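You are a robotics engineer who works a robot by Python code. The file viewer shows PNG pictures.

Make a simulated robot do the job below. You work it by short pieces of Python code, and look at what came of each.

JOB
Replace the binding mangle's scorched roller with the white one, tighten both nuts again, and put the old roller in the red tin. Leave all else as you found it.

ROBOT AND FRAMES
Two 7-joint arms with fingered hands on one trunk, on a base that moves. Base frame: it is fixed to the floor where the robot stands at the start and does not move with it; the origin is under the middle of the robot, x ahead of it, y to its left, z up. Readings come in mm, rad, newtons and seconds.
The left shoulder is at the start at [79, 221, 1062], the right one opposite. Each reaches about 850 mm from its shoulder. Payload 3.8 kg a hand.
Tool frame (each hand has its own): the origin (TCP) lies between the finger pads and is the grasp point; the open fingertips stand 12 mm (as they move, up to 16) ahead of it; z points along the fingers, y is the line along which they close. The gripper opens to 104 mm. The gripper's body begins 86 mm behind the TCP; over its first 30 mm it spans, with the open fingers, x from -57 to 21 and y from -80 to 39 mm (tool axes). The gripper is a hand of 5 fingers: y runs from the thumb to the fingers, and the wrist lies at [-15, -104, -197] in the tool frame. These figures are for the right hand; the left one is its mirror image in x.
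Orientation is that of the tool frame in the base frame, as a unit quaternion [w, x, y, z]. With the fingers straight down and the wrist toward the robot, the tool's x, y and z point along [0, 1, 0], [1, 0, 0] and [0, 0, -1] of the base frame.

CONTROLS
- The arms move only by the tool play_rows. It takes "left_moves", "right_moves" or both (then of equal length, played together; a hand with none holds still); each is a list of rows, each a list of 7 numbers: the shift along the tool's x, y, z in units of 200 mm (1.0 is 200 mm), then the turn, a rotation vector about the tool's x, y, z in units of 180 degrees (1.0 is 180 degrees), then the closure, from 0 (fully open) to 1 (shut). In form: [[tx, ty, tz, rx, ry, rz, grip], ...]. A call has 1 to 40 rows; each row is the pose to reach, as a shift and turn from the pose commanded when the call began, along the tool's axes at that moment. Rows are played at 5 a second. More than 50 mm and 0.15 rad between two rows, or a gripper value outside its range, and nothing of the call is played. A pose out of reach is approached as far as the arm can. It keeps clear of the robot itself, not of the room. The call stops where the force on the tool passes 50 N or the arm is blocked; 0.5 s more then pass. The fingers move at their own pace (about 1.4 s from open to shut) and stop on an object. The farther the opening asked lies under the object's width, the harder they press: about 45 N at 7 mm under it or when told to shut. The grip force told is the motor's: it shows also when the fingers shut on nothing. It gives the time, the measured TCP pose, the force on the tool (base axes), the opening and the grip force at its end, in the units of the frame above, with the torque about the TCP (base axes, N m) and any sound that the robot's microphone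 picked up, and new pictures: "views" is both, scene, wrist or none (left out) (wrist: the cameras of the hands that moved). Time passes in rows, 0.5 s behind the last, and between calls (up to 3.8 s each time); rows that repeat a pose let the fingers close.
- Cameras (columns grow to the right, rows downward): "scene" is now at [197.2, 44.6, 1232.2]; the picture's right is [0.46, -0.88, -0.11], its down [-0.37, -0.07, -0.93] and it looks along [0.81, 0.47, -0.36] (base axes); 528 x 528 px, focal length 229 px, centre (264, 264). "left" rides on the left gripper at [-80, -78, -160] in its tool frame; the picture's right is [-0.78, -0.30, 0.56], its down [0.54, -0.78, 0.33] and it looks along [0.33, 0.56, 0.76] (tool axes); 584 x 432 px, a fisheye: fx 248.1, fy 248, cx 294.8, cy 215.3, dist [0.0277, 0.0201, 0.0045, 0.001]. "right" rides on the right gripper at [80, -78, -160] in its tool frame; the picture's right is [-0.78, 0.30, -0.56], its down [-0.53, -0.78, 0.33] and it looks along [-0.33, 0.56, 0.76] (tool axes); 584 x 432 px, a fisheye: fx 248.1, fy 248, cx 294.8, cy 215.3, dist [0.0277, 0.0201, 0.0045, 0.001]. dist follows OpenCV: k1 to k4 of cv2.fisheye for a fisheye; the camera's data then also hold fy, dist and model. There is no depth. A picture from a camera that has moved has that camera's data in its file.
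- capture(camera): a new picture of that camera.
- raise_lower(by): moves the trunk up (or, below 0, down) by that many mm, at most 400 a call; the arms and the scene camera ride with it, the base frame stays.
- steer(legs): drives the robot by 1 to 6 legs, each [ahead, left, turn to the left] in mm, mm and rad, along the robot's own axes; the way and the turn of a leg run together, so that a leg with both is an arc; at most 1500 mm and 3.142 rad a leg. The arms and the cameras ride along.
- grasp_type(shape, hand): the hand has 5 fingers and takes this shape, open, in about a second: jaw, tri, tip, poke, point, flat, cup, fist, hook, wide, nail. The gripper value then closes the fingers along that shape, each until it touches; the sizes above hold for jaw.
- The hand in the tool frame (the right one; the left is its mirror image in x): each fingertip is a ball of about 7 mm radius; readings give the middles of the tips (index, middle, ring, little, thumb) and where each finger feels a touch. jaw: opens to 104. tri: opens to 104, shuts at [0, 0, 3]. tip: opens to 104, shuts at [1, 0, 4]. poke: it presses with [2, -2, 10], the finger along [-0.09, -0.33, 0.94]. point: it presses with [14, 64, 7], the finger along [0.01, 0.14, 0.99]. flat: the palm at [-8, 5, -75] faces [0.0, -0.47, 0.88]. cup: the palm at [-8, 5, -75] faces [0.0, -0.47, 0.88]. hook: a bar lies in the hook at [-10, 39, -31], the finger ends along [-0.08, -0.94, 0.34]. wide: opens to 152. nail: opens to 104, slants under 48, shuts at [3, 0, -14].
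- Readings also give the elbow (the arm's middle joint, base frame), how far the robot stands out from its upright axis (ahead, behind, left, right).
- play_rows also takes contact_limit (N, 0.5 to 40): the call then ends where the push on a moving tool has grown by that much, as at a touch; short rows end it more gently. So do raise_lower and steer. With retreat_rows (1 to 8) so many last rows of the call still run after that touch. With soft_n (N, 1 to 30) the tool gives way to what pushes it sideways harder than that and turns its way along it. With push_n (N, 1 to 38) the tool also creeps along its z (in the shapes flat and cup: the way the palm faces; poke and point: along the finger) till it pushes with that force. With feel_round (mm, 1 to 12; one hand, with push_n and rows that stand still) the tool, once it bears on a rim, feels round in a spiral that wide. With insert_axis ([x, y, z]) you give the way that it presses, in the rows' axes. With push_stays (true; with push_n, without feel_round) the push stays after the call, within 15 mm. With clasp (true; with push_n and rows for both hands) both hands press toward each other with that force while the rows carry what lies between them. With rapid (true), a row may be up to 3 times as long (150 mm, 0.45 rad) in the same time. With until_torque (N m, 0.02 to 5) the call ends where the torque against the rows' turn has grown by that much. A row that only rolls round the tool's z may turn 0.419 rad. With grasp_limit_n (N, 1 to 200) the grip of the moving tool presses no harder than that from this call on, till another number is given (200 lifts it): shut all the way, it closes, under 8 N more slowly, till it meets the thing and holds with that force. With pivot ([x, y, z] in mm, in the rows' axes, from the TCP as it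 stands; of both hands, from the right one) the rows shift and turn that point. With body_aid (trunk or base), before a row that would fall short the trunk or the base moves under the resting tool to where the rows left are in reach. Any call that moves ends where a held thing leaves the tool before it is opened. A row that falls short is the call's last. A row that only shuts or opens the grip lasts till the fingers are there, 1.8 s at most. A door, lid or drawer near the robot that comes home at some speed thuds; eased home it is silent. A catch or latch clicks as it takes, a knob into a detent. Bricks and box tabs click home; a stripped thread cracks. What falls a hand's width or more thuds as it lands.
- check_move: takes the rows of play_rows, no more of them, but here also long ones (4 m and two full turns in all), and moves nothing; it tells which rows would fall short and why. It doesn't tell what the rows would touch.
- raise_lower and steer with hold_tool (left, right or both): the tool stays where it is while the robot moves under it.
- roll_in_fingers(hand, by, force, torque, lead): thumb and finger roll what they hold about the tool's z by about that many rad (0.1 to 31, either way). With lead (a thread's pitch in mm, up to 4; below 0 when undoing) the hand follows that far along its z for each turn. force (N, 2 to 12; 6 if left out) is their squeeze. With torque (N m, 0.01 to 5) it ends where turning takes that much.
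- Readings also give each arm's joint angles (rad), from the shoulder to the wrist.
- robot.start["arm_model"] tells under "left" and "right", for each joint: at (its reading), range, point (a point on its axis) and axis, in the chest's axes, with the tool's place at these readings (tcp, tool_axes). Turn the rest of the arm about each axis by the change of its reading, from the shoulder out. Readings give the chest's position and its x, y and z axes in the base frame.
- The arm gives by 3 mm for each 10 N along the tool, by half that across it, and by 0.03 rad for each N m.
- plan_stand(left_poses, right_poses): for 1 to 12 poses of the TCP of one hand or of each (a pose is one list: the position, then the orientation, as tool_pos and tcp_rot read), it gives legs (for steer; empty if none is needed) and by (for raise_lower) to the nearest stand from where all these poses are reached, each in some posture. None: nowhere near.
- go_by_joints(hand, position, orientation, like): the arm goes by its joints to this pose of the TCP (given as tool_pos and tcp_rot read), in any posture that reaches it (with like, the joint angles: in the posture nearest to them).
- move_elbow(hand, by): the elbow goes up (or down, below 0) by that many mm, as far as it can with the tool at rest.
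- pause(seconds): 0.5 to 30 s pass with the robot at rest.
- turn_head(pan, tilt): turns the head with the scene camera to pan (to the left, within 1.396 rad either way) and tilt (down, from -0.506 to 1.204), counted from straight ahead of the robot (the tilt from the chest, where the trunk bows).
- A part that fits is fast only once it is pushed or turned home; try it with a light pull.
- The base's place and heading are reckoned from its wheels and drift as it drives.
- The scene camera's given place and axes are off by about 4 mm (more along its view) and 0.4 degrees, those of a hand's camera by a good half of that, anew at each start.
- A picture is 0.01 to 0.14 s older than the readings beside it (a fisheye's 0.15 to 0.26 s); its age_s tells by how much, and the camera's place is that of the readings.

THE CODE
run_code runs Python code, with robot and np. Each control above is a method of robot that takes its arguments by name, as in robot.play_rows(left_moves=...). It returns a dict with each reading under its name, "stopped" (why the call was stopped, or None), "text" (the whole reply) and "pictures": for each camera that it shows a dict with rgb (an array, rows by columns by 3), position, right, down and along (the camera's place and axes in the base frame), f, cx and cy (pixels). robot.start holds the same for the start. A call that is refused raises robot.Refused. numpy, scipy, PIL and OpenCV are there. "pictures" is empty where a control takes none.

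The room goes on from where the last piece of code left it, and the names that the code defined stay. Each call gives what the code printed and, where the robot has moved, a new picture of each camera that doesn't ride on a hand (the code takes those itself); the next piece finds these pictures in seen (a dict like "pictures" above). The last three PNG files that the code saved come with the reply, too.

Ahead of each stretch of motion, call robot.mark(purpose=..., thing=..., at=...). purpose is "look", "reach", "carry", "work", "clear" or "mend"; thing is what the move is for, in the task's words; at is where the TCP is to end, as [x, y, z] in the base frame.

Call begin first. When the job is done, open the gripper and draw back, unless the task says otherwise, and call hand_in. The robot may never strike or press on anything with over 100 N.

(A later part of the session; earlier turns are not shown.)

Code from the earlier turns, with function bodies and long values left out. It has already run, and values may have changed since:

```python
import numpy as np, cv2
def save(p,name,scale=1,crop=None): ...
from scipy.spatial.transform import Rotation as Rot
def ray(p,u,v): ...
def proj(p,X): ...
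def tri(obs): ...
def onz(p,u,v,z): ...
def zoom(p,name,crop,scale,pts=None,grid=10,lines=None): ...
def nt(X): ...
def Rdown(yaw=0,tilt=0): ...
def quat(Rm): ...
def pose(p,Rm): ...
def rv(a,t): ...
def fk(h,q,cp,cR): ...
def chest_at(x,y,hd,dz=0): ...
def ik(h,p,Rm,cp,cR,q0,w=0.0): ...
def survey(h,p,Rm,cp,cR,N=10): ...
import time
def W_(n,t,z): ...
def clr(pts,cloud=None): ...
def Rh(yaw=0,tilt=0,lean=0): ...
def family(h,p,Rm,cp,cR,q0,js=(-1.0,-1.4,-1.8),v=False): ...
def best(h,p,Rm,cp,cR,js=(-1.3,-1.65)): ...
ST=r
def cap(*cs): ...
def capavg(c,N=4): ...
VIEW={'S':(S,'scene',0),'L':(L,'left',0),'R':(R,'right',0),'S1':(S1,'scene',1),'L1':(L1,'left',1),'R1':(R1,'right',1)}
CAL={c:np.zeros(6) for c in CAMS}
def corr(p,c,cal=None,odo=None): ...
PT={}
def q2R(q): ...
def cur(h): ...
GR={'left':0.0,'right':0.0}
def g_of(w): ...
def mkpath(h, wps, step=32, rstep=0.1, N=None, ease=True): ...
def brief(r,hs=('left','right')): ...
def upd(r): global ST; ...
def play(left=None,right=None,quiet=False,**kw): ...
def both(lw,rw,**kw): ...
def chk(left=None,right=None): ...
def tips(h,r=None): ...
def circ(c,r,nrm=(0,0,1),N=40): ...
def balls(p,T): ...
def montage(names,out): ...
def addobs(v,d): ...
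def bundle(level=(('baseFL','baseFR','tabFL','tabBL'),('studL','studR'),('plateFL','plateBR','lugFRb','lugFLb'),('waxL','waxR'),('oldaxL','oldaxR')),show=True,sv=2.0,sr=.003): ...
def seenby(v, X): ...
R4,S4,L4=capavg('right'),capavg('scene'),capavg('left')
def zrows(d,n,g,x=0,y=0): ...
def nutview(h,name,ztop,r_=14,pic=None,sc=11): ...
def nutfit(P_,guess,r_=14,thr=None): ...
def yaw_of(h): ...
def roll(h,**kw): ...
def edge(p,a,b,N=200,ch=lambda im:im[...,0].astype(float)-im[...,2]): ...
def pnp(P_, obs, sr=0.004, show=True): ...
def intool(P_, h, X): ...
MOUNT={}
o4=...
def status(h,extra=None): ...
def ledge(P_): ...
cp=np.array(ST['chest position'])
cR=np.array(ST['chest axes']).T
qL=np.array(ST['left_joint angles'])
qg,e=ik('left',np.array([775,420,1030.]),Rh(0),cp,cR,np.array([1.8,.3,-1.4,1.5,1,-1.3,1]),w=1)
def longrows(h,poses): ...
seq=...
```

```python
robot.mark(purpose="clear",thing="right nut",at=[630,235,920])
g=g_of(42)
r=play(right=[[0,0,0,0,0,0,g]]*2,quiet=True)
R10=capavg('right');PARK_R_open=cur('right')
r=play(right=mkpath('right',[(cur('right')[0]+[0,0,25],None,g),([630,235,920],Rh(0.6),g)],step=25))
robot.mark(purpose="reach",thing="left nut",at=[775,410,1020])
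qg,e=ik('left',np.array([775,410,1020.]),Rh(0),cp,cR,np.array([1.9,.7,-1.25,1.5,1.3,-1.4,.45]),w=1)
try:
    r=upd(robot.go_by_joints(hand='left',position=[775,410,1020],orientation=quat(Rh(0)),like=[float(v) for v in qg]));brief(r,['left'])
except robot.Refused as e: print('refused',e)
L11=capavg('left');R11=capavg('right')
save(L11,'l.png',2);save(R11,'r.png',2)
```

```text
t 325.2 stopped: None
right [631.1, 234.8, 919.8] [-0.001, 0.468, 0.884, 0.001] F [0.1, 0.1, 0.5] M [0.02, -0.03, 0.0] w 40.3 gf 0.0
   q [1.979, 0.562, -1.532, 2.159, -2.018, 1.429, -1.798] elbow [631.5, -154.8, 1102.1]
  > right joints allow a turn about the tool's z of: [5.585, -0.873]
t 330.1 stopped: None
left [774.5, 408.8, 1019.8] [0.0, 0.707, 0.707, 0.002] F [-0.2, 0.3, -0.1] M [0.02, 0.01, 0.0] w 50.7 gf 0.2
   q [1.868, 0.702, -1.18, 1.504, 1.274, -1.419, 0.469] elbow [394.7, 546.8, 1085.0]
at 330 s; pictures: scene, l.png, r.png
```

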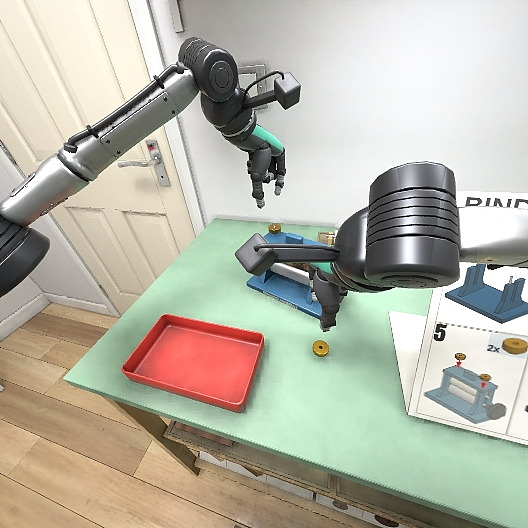

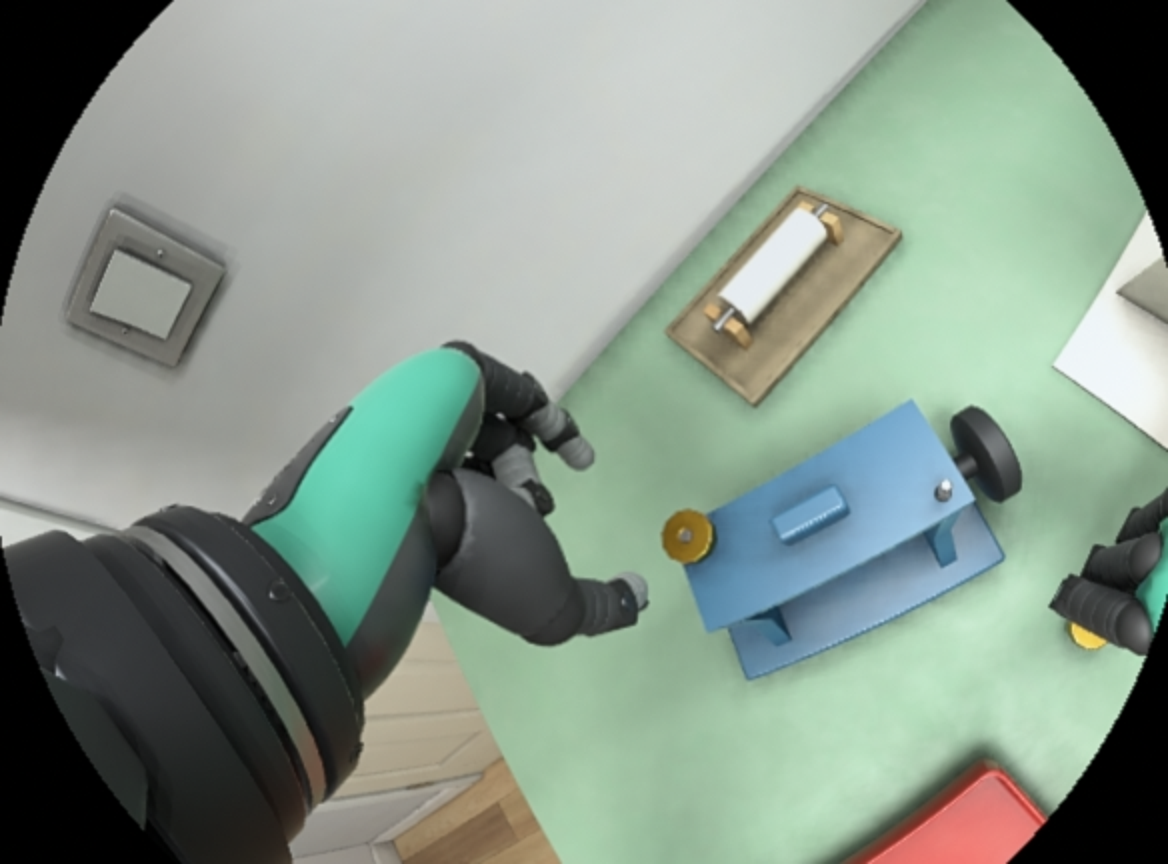

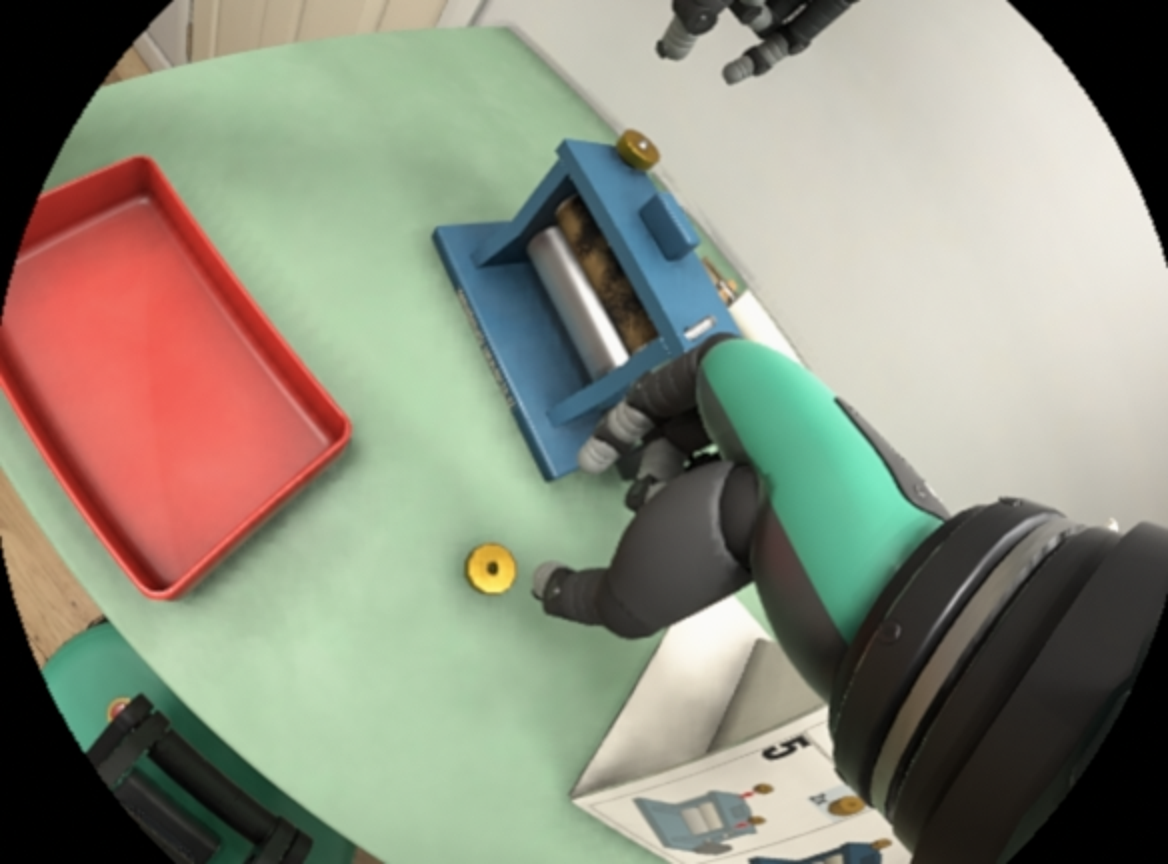

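```python
pts=[PT[k] for k in PT]
zoom(corr(L11,'left'),'l.png',(320,190,520,350),7,pts=pts)
zoom(corr(L11,'left'),'l2.png',(325,85,460,210),9,pts=pts)
zoom(corr(R11,'right'),'r.png',(210,55,380,245),7,pts=pts)
```

```text
at 330 s; pictures: l.png, l2.png, r.png
```

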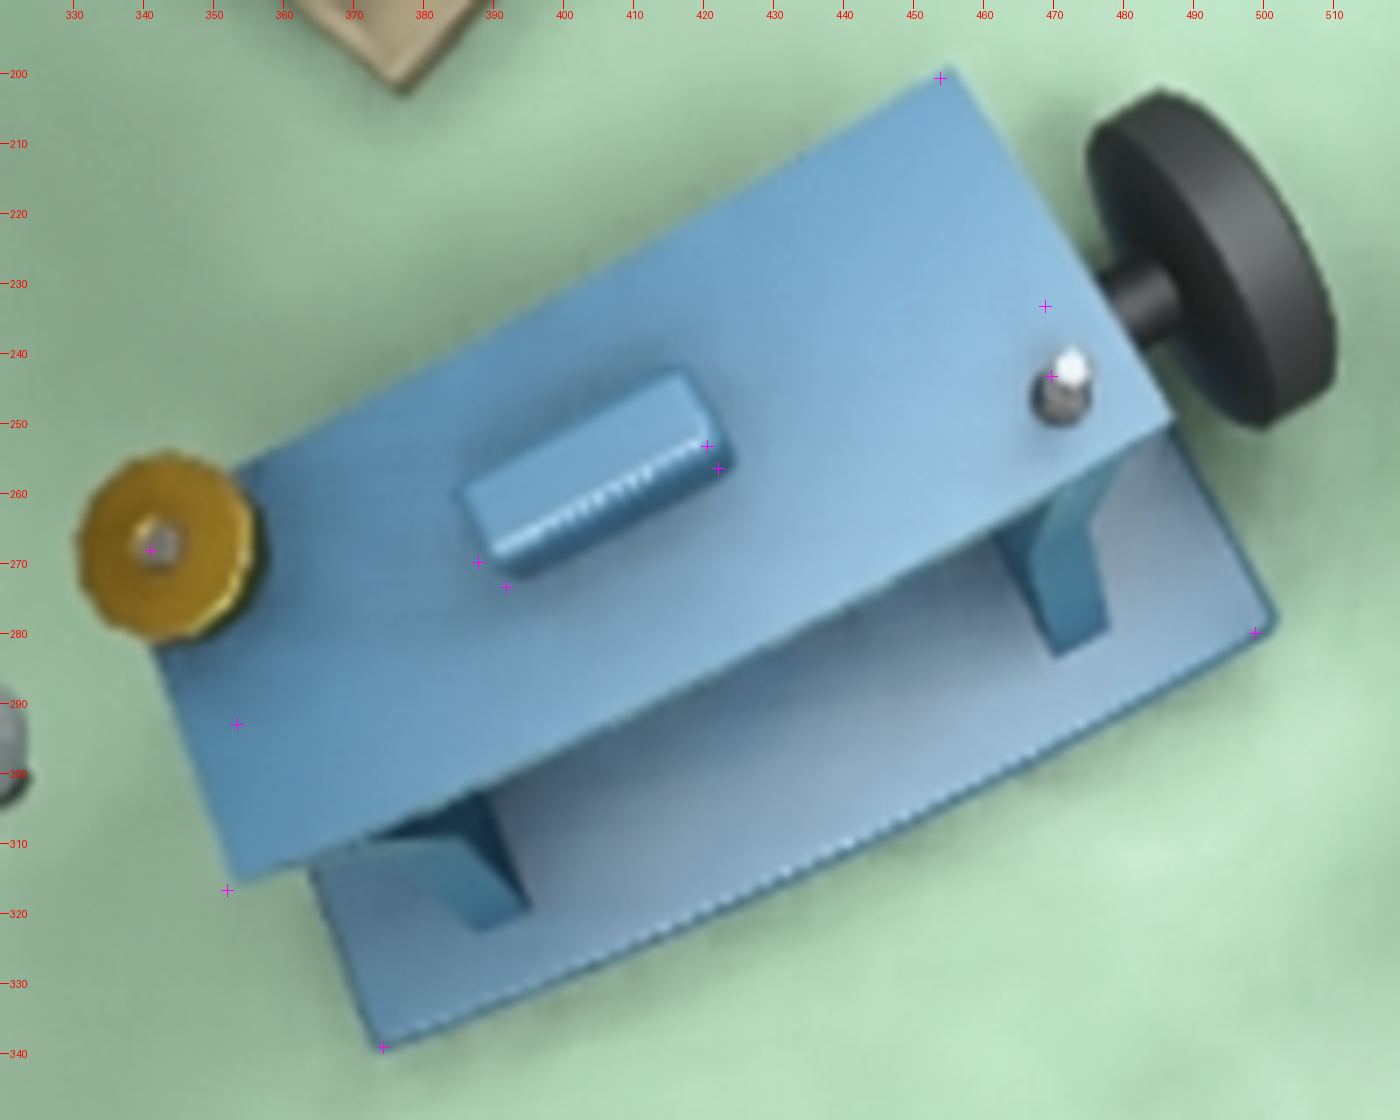

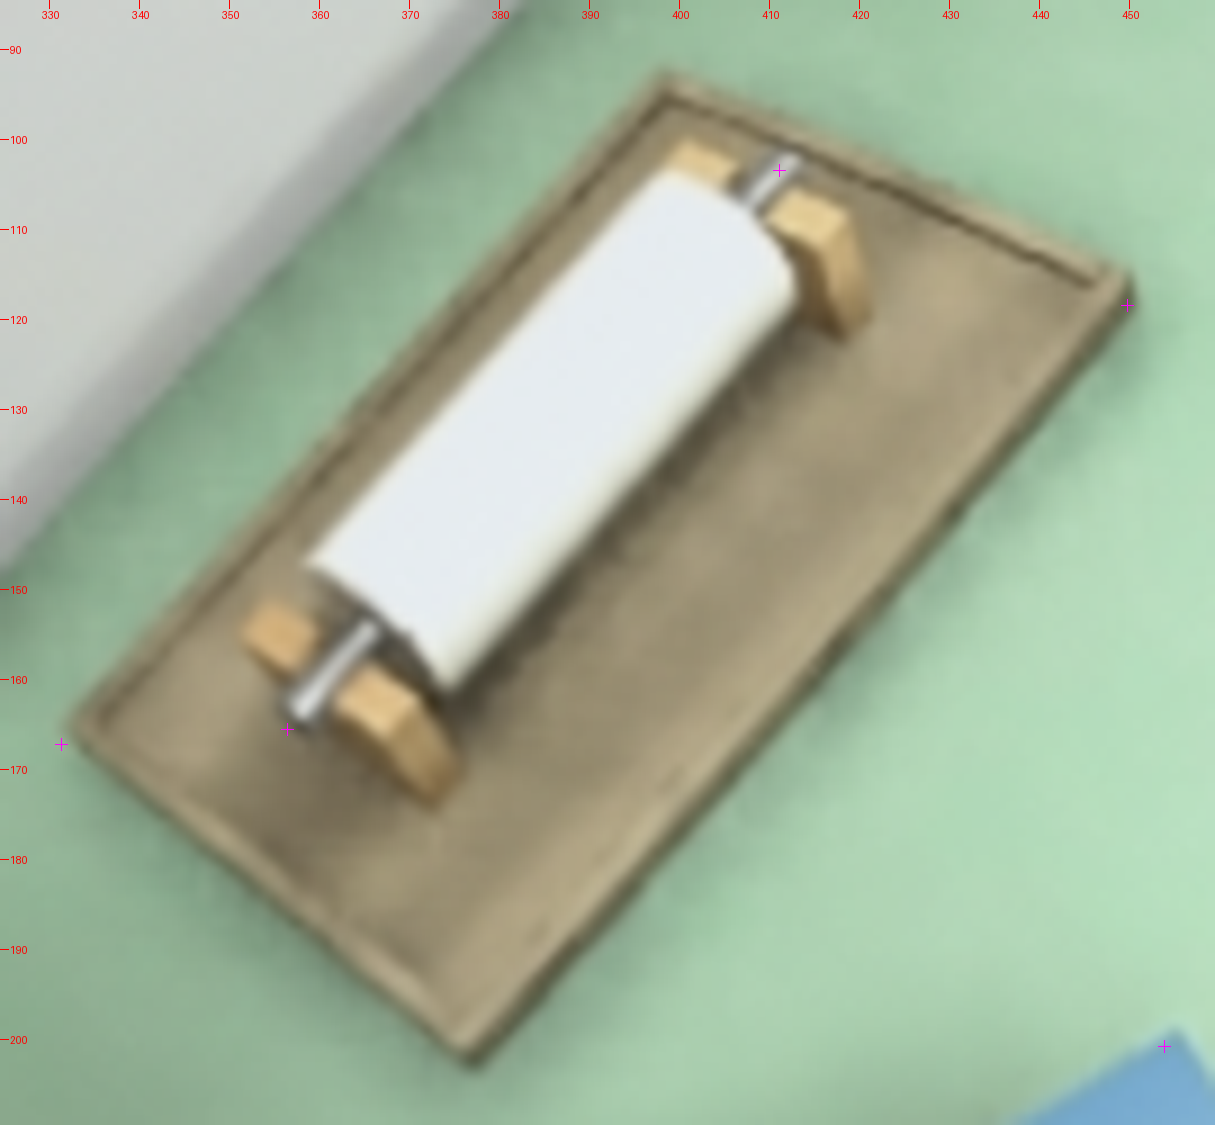

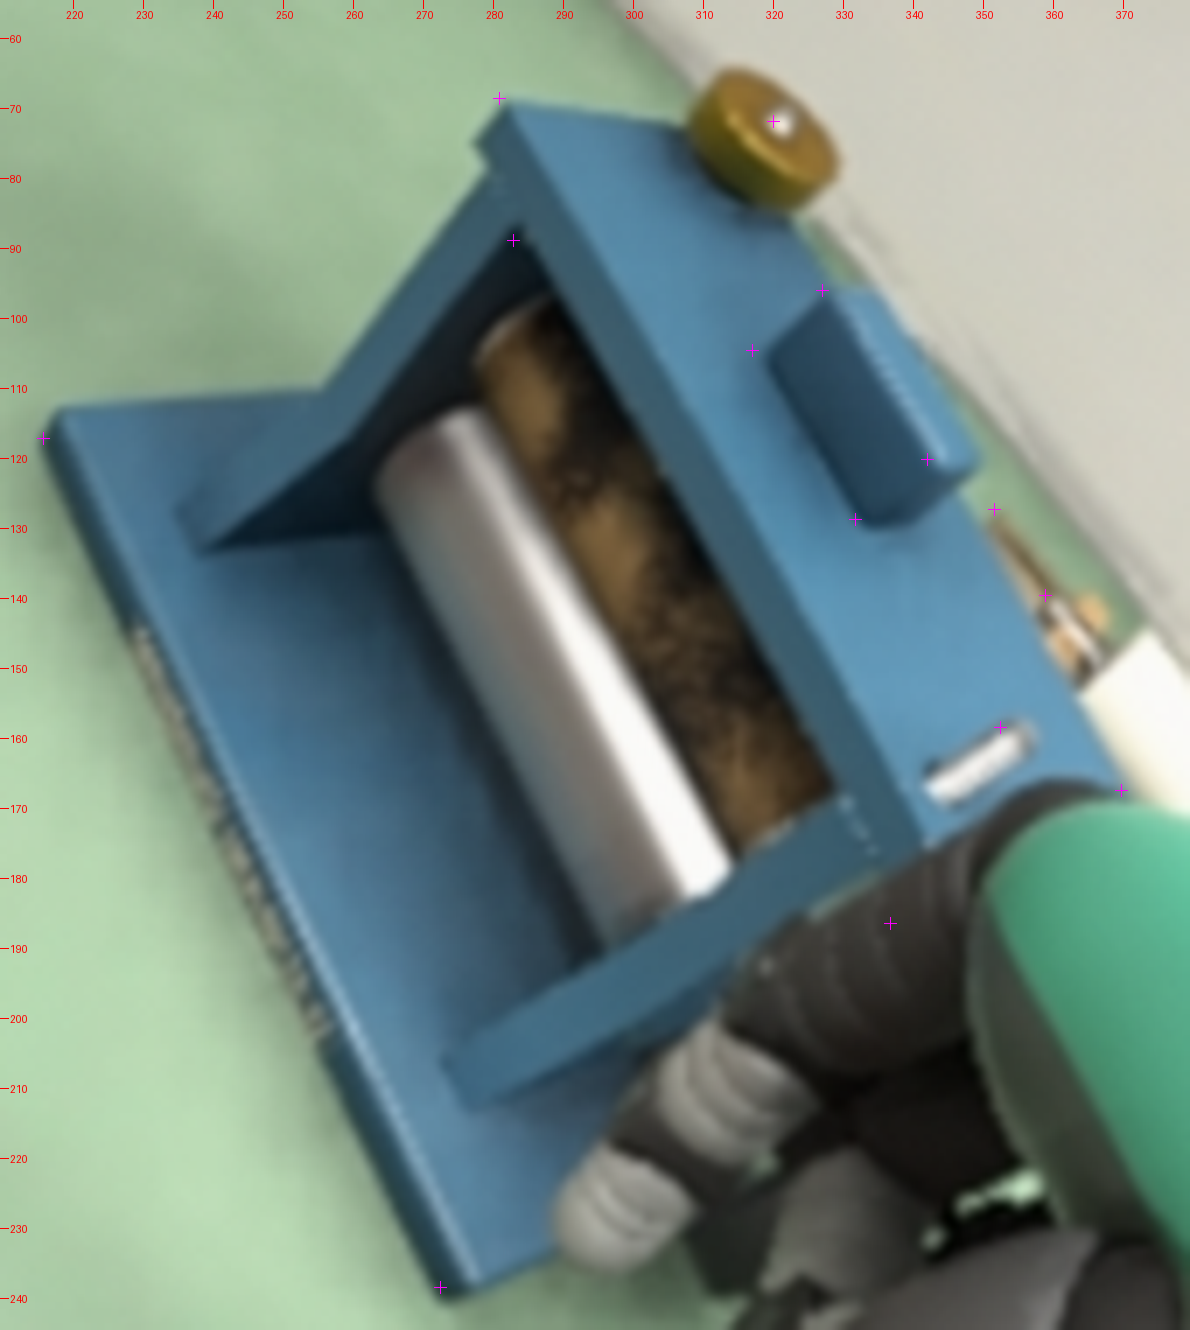

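```python
VIEW.update({'L11':(L11,'left',1),'R11':(R11,'right',1),'R4':(R4,'right',1)})
o11=dict(studL=(341.5,267.1),studR=(472.6,241.8),plateFL=(353.2,316),plateBR=(455,198.8),lugFLb=(393.5,272.5),lugFRb=(424.3,256),baseFR=(502,278.5),baseFL=(374,340))
addobs('L11',dict(o11,boardBL=(332,165.3),boardFR=(450.7,118),waxL=(357.5,164.5),waxR=(412.7,102)))
addobs('R11',dict(studL=(321.3,71.5),studR=(355.5,159.7),plateFL=(282.3,68.8),lugFLb=(319.2,106),lugFRb=(333.7,130),baseFL=(215.5,117),baseFR=(273,240.5),lugFLt=(328,96.5),lugFRt=(345.3,122)))
addobs('R4',o4)
t0=time.time();bundle();print(time.time()-t0)
for n in ['studL','studR','plateBR','waxL','waxR']: print(n,seenby('L11',PT[n]),seenby('R4',PT[n]))
```

```text
cost 83.0473070374755 395
scene [ 0.6 -2.  10.7] [-0.0056 -0.0043 -0.004 ]
left [ 1.3  1.8 -2.8] [0.0009 0.0018 0.0012]
right [ 0.1  2.4 -0.2] [-0.0046  0.0038  0.0024]
S [0.2 0.3 0.2] [-0.0003  0.0004  0.0003]
L [-1.5  1.6 -1.1] [-0.0006  0.0001 -0.0008]
R [ 0.7 -0.1 -1.2] [ 0.0006 -0.0003 -0.0018]
S1 [-0.1 -0.2  0. ] [ 0.     -0.0004 -0.0003]
L1 [ 2.9  0.9 -3.2] [0.0032 0.0019 0.0029]
R1 [ 2.7  5.4 -1.9] [-0.005   0.0032  0.0026]
L3 [-1.  -0.4  0. ] [-0.0018 -0.0004  0.0001]
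R3 [-0.  -1.4 -0.2] [0.0012 0.0006 0.    ]
S3 [-0.1 -0.2  0. ] [ 0.     -0.0001 -0.0001]
L11 [0.3 1.6 2.1] [ 0.     -0.0007 -0.0011]
R11 [-1.5 -1.7  2.1] [0.0003 0.0008 0.0001]
R4 [ 0.9 -0.9  1.8] [-0.0001  0.0007  0.0015]
odo [-1.114  1.373 -0.008]
studL [774.8 402.3 951.2] S:0.3 L:0.1 R:0.1 S1:0.3 L1:0.1 R1:0.3 R3:0.2 L3:0.3 S3:0.2 L11:0.2 R11:0.3 R4:0.2
studR [731.2 284.2 951.1] S:0.3 L:0.2 R:0.3 S1:0.2 L1:0.3 R1:0.4 R3:0.1 S3:0.1 L11:0.1 R11:0.3 R4:0.1
baseFL [698.9 440.6 820.5] S:0.2 L:0.6 R:0.3 S1:0.9 L1:0.3 R1:1.0 R3:0.1 L3:0.6 L11:0.9 R11:0.3 R4:0.6
baseFR [689.9 252.  820.1] S:0.5 L:0.5 R:0.6 S1:0.2 L1:0.6 R1:0.3 R3:0.4 S3:0.4 L11:1.1 R11:0.8 R4:0.7
plateFL [727.4 416.  937.4] S:0.3 L:0.7 R:0.1 S1:0.0 L1:0.4 R1:0.4 R3:0.3 L3:0.5 S3:0.3 L11:0.5 R11:0.3 R4:0.4
plateBR [777.4 270.7 937.3] S:0.4 L:0.1 R:0.3 S1:0.7 L1:0.5 R1:0.2 R3:0.4 L3:0.7 S3:0.6 L11:0.7
lugFRb [746.9 326.7 937.8] S:0.5 L:0.3 R:0.4 S1:0.5 L1:0.5 R1:0.3 R3:0.2 L11:0.6 R11:0.2 R4:0.5
lugFLb [748.  360.3 937.8] S:1.1 L:0.3 R:0.7 S1:0.1 L1:0.8 R1:0.2 R3:0.4 L3:0.7 L11:0.2 R11:0.8 R4:0.2
lugFLt [749.  360.2 953.9] S1:0.2 L1:1.3 R1:0.5 R:0.6 R11:0.6
lugFRt [747.2 326.1 954.8] S1:0.7 L1:0.3 R1:0.5 R:0.2 R11:0.8
boardFR [939.4 154.7 821.5] S:0.3 L:0.3 R:0.2 S1:0.5 R1:0.4 L3:0.6 L11:0.7
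boardBL [997.5 379.3 826.8] R:0.5 S1:0.0 L1:0.1 R1:0.2 R3:0.4 L3:0.5 L11:0.6
waxL [944.9 337.8 854.3] S:0.2 R:0.1 S1:0.1 R1:1.1 R3:0.4 L3:0.8 S3:0.4 L11:0.3
waxR [987.6 195.8 854.3] S:0.2 R:0.1 S1:0.2 L3:0.3 S3:0.3 L11:0.3
oldaxR [749.1 269.8 901.8] S:0.5 R:0.2 S1:0.2
oldaxL [757.1 416.2 901.8] L:0.3 L1:0.8 L3:0.5
tabFL [354.9 584.9 820.1] S:0.8 S1:0.2 L1:0.3
tabBL [931.4 758.1 820.1] S:0.7 L:0.2 S1:0.6 L1:1.3 R1:0.9
6.774940729141235
studL [774.9 400.9 953.4] [772.5 402.  951.6]
studR [731.2 282.8 953.4] [729.1 283.9 951.7]
plateBR [777.3 269.3 939.6] [775.2 270.4 937.9]
waxL [944.9 336.2 856.4] [942.7 337.7 854.7]
waxR [987.4 194.2 856.4] [985.5 195.8 854.8]
at 330 s; pictures: none, as the robot has not moved
```

```python
robot.mark(purpose="reach",thing="left nut",at=[775,401,951])
RL=Rh(-0.15)
r=play(left=mkpath('left',[([774.9,401.3,978],RL,g_of(45)),([774.9,400.9,955],RL,g_of(44))],step=16))
L12,S12=status('left')
R12=capavg('right');zoom(R12,'r.png',(290,45,350,100),14)
```

```text
t 331.9 stopped: None
left [775.1, 402.0, 956.4] [-0.002, 0.758, 0.653, -0.001] F [-0.4, 0.6, -0.7] M [-0.03, 0.0, 0.0] w 42.3 gf 0.1
   q [1.728, 0.742, -1.18, 1.557, 1.285, -1.292, 0.337] elbow [387.1, 551.1, 1048.1]
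  > left joints allow a turn about the tool's z of: [1.396, -2.269]
at 332 s; pictures: scene, m.png, r.png
```

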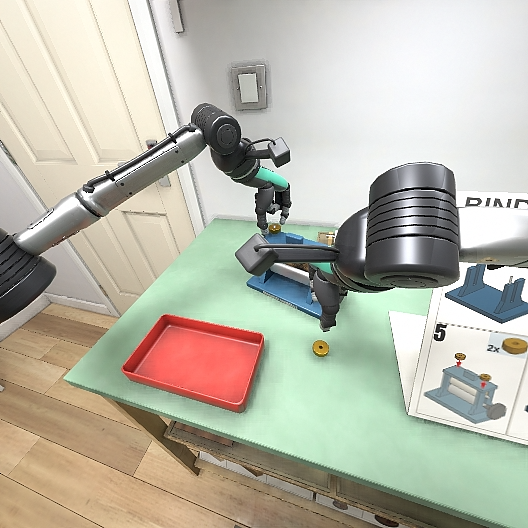

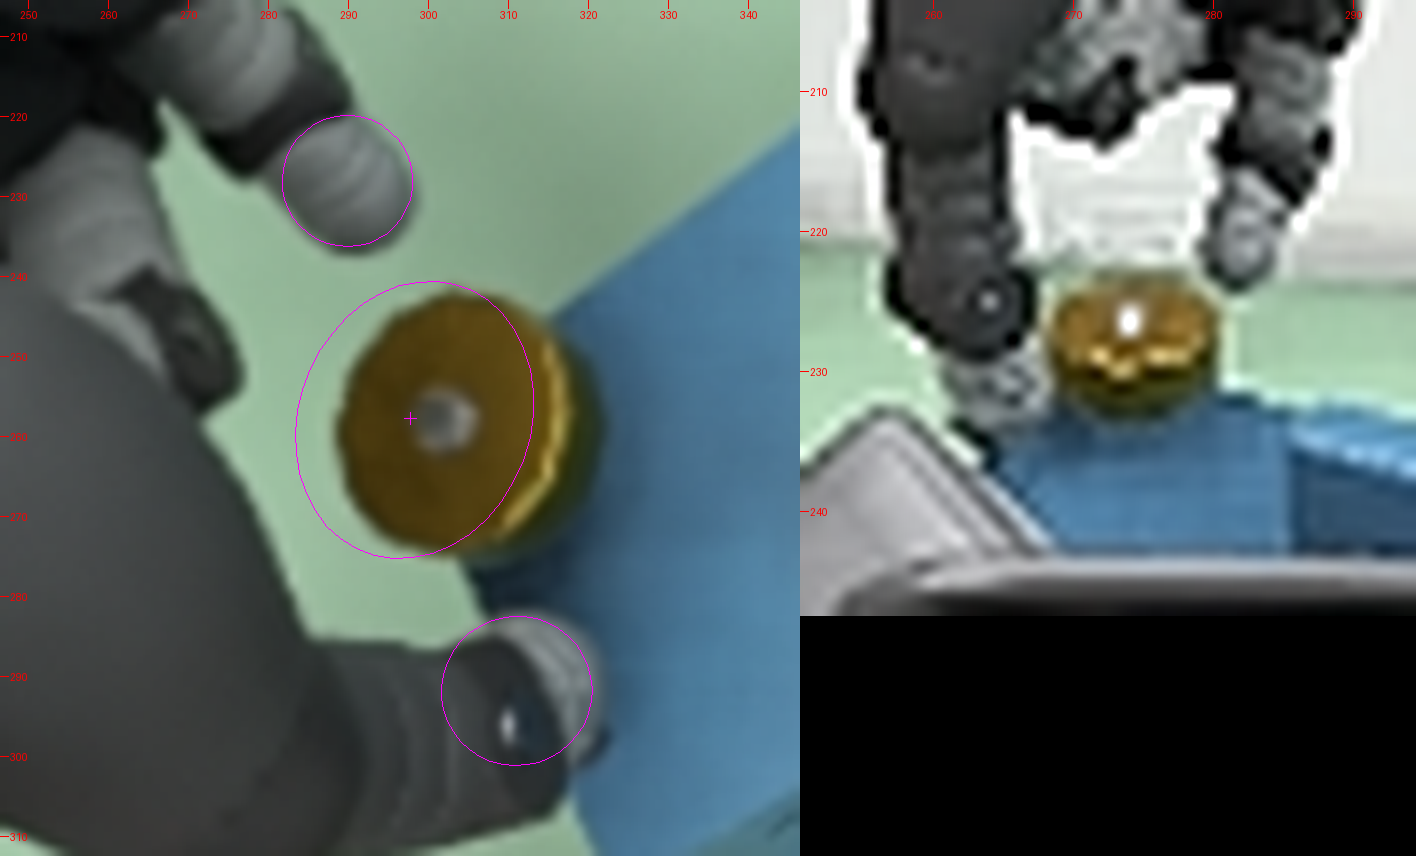

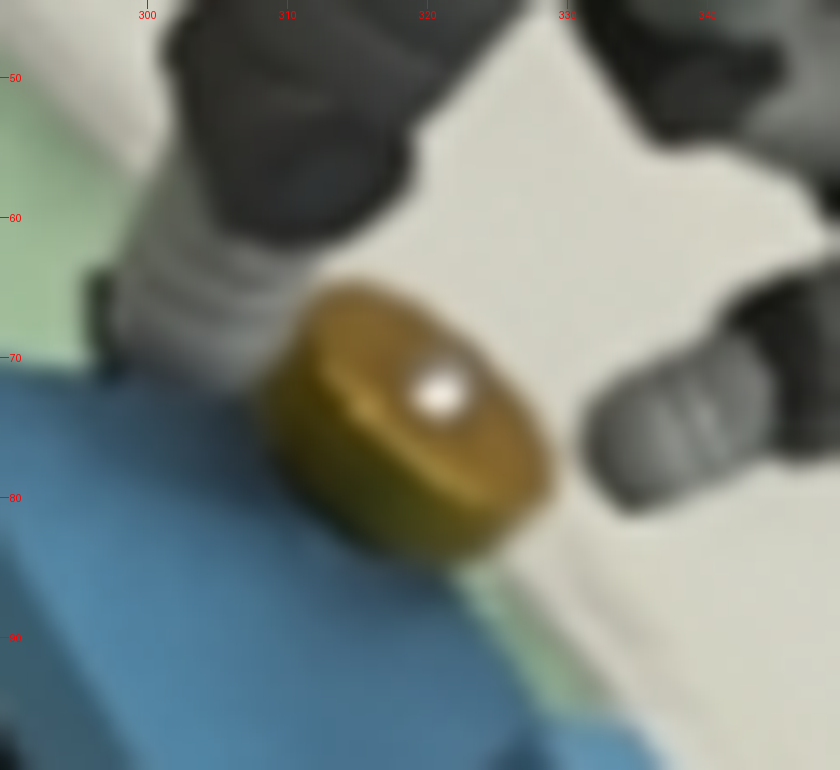

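```python
def pix2tool(h,P_,u,v,z):
    Q=dict(P_);cal=CAL[h];M=MOUNT[h][1]@Rot.from_rotvec(cal[3:]).as_matrix()
    Q.update(position=MOUNT[h][0]+MOUNT[h][1]@cal[:3],right=M[:,0],down=M[:,1],along=M[:,2])
    return onz(Q,u,v,z)
def toolcam(h,P_):
    Q=dict(P_);cal=CAL[h];M=MOUNT[h][1]@Rot.from_rotvec(cal[3:]).as_matrix()
    Q.update(position=MOUNT[h][0]+MOUNT[h][1]@cal[:3],right=M[:,0],down=M[:,1],along=M[:,2]);return Q
print(pix2tool('left',L12,303,258.3,5),pix2tool('left',L12,301,257.3,2.5))
print('tips',pix2tool('left',L12,290.5,228.6,3.7),pix2tool('left',L12,311.7,291.3,3.3),ST['left_fingertips'])
g=GR['left']
rows=[[-1.0/200,0,1.5/200,0,0,0,g]]+[[-1.8/200,0,z/200,0,0,0,g] for z in (3,4,5,6,7,8,9,10)]
r=play(left=rows,contact_limit=2.5)
L13,S13=status('left')
```

```text
[-1.7 -0.4  5. ] [-1.6  0.   2.5]
tips [-0.8 29.4  3.7] [  0.1 -29.    3.3] [[-1.0, 29.5, 3.7], [9.1, -3.9, -46.8], [24.8, -7.2, -54.8], [35.8, -8.7, -62.0], [-0.1, -29.5, 2.6]]
t 333.8 stopped: stopped in row 7 (left hand): the force on the tool changed by as much as was asked; the commanded pose now lies on the row's line, as far along as the tool got
left [774.1, 399.6, 949.3] [-0.002, 0.758, 0.653, -0.001] F [-0.2, -0.6, 0.3] M [0.02, 0.0, -0.01] w 44.7 gf 0.1
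   q [1.717, 0.742, -1.182, 1.566, 1.276, -1.285, 0.346] elbow [383.8, 553.1, 1047.6]
  > left joints allow a turn about the tool's z of: [1.396, -2.269]
  > stopped in row 7 (left hand): the force on the tool changed by as much as was asked; the commanded pose now lies on the row's line, as far along as the tool got
at 334 s; pictures: scene, m.png
```

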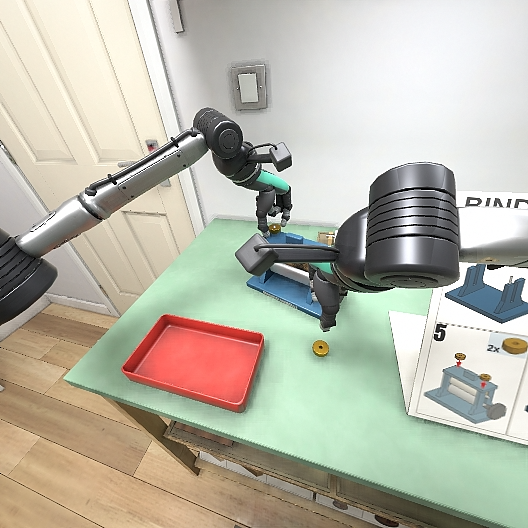

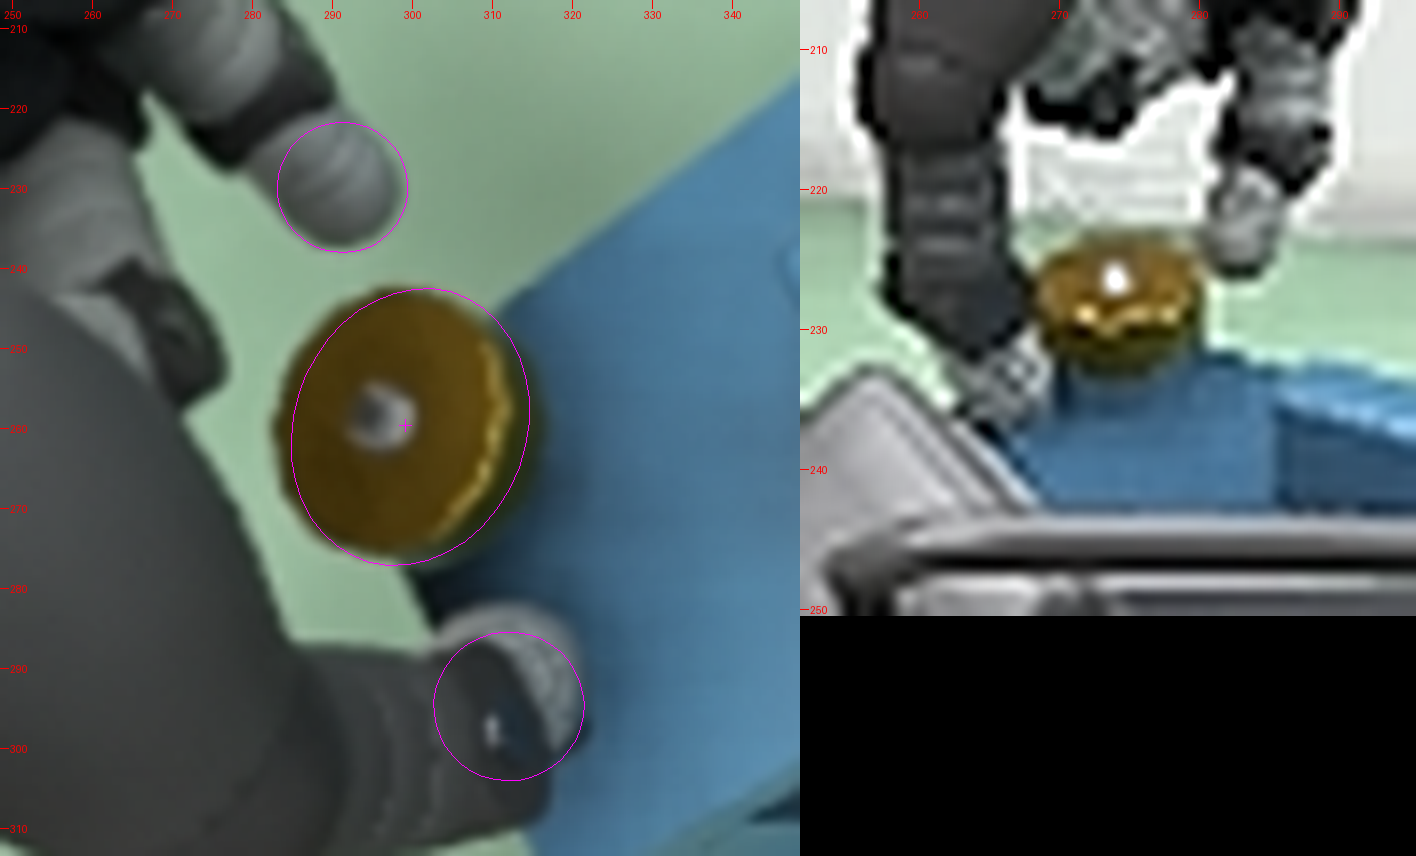

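```python
def nutview(h,name,zt=0.5,r_=13.3,pic=None,sc=11):
    P_=capavg(h) if pic is None else pic;Q=toolcam(h,P_);c=np.array([0,0,zt]);u,v=proj(Q,[0,0,0]).round().astype(int)
    T=[np.array(ST[h+'_fingertips'][i]) for i in (0,4)]
    zoom(Q,name,(u-50,v-52,u+50,v+55),sc,lines=balls(Q,T)+[circ(c,r_)],pts=[c]);return P_
def status(h,zt=0.5):
    P_=nutview(h,'a.png',zt,sc=8)
    S_=capavg('scene');u,v=proj(corr(S_,'scene'),cur(h)[0]).round().astype(int)
    zoom(S_,'b.png',(u-22,v-22,u+22,v+22),14)
    montage(['a.png','b.png'],'m.png')
    import os;os.remove('a.png');os.remove('b.png')
    return P_,S_
for z in (-2,-1,0): print(pix2tool('left',L13,297.2,258.8,z))
c=pix2tool('left',L13,297.2,258.8,-1)
dx,dy=c[0]+0.4,c[1]-0.2
robot.mark(purpose="work",thing="left nut",at=[774,400,951])
r=play(left=[[float(dx/200),float(dy/200),-1.2/200,0,0,0,g_of(34)]]*2)
r=roll('left',by=-31,force=8,lead=-0.7)
L14,S14=status('left')
R14=capavg('right');zoom(R14,'r.png',(290,45,350,100),14)
```

```text
[-0.2 -1.6 -2. ]
[ 0.3 -1.1 -1. ]
[ 0.8 -0.6  0. ]
t 334.7 stopped: None
left [773.9, 400.2, 950.1] [-0.002, 0.758, 0.653, -0.001] F [0.1, 0.1, 0.0] M [0.03, 0.03, 0.03] w 28.5 gf 0.1
   q [1.719, 0.745, -1.18, 1.569, 1.278, -1.286, 0.346] elbow [388.1, 555.7, 1048.0]
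  > left joints allow a turn about the tool's z of: [1.396, -2.269]
t 408.6 stopped: None
left [770.9, 400.5, 952.4] [0.001, -0.1, 0.995, -0.001] F [-0.6, -1.0, 0.0] M [-0.02, 0.03, 0.02] w 28.5 gf 0.1
   q [2.087, 0.204, -1.745, 1.019, 1.323, -1.998, 2.143] elbow [476.8, 427.9, 1130.0]
  > left_mean force: [0.41, -0.39, 0.07]
  > right_mean force: [0.07, 0.17, -0.02]
  > fingers rolled: -10.297
  > strokes: 9
   yaw 1.771 wall 154.5
at 409 s; pictures: scene, m.png, r.png
```

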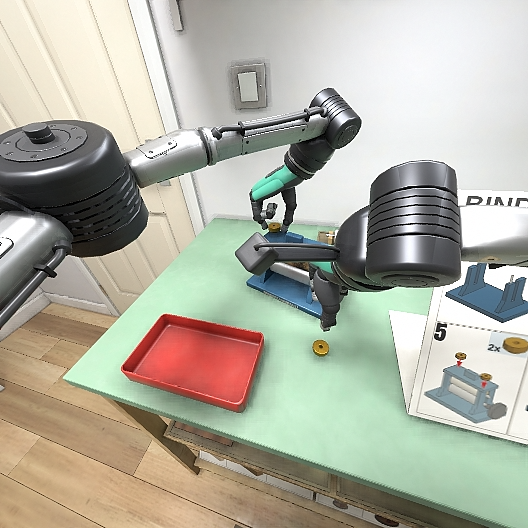

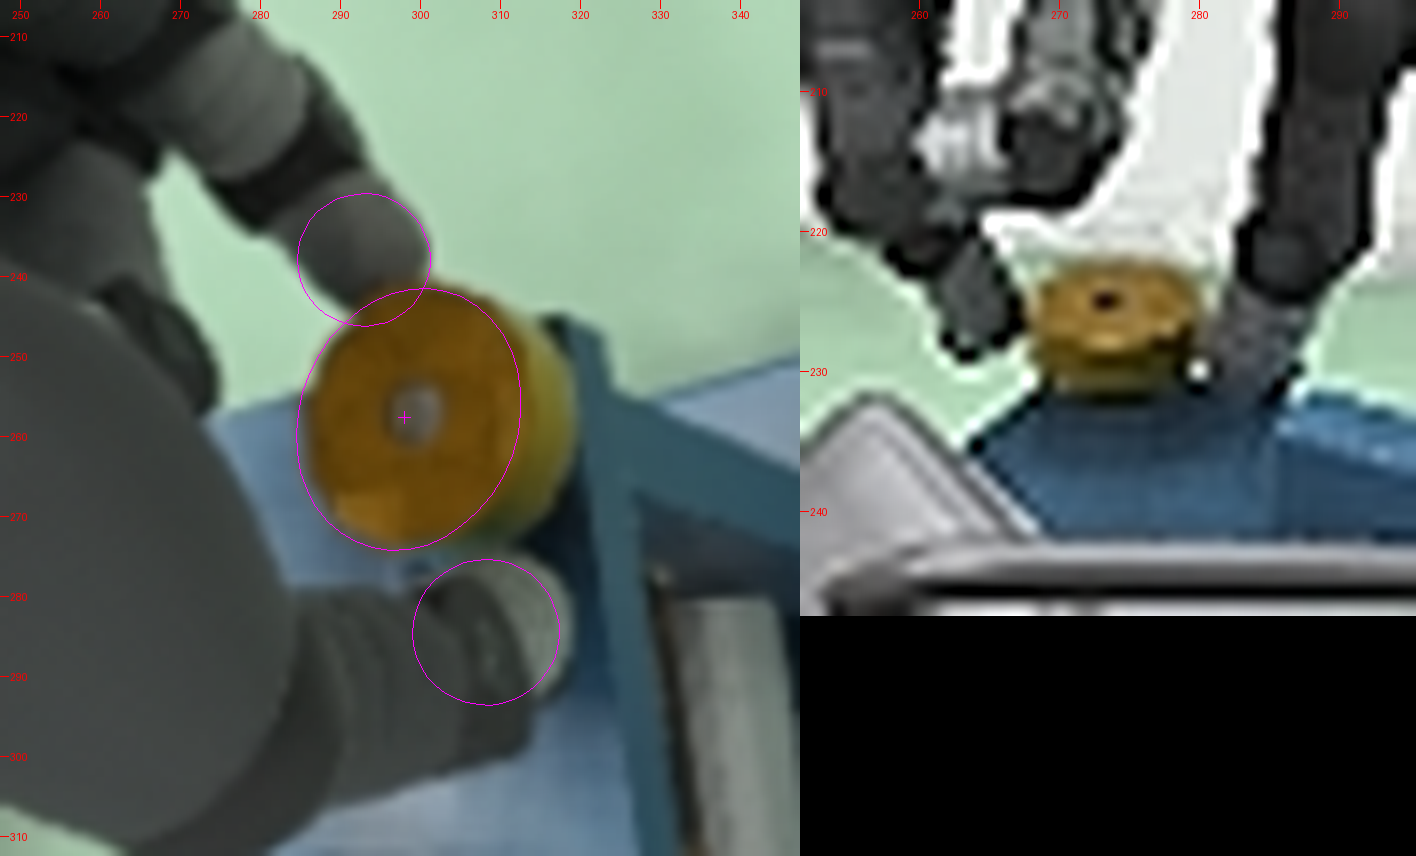

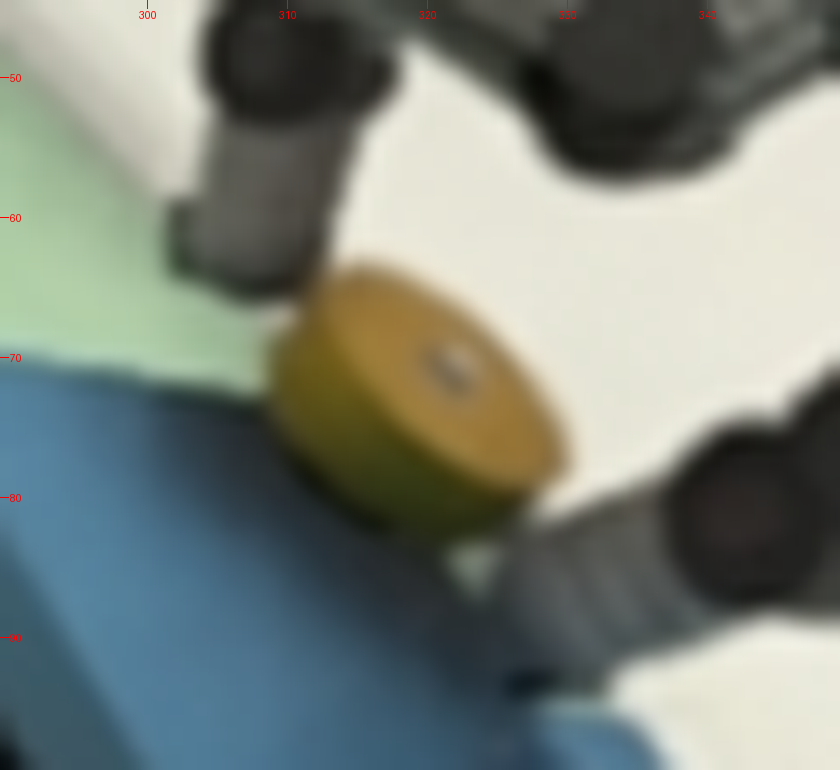

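```python
for i in range(2):
    r=roll('left',by=-31,force=8,lead=-0.6)
    if r['stopped'] or r['left_gripper_force']>1: break
L14,S14=status('left')
R14=capavg('right');zoom(R14,'r.png',(290,45,350,100),14)
```

```text
t 484.1 stopped: None
left [773.4, 401.8, 955.0] [0.005, -0.095, 0.995, 0.001] F [0.0, 0.1, 0.0] M [-0.01, -0.01, 0.02] w 31.5 gf 0.1
   q [2.14, 0.204, -1.796, 1.035, 1.375, -1.977, 2.145] elbow [477.7, 424.4, 1133.8]
  > left_mean force: [0.03, -0.25, 0.12]
  > right_mean force: [0.24, -0.09, 0.04]
  > fingers rolled: -15.708
  > strokes: 6
   yaw 1.761 wall 94.1
t 571.0 stopped: the grip shut on nothing
left [761.9, 406.7, 963.0] [0.01, 0.762, 0.648, 0.012] F [6.1, 0.0, -0.2] M [0.01, -0.09, 0.03] w 19.0 gf 38.4
   q [1.682, 0.784, -1.066, 1.646, 1.257, -1.337, 0.333] elbow [377.4, 561.2, 1035.2]
  > left_mean force: [8.06, 1.2, 6.79]
  > right_mean force: [-0.07, 0.16, 0.15]
  > fingers rolled: -5.969
  > strokes: 9
  > stopped: the grip shut on nothing
   yaw -0.161 wall 114.3
at 572 s; pictures: scene, m.png, r.png
```

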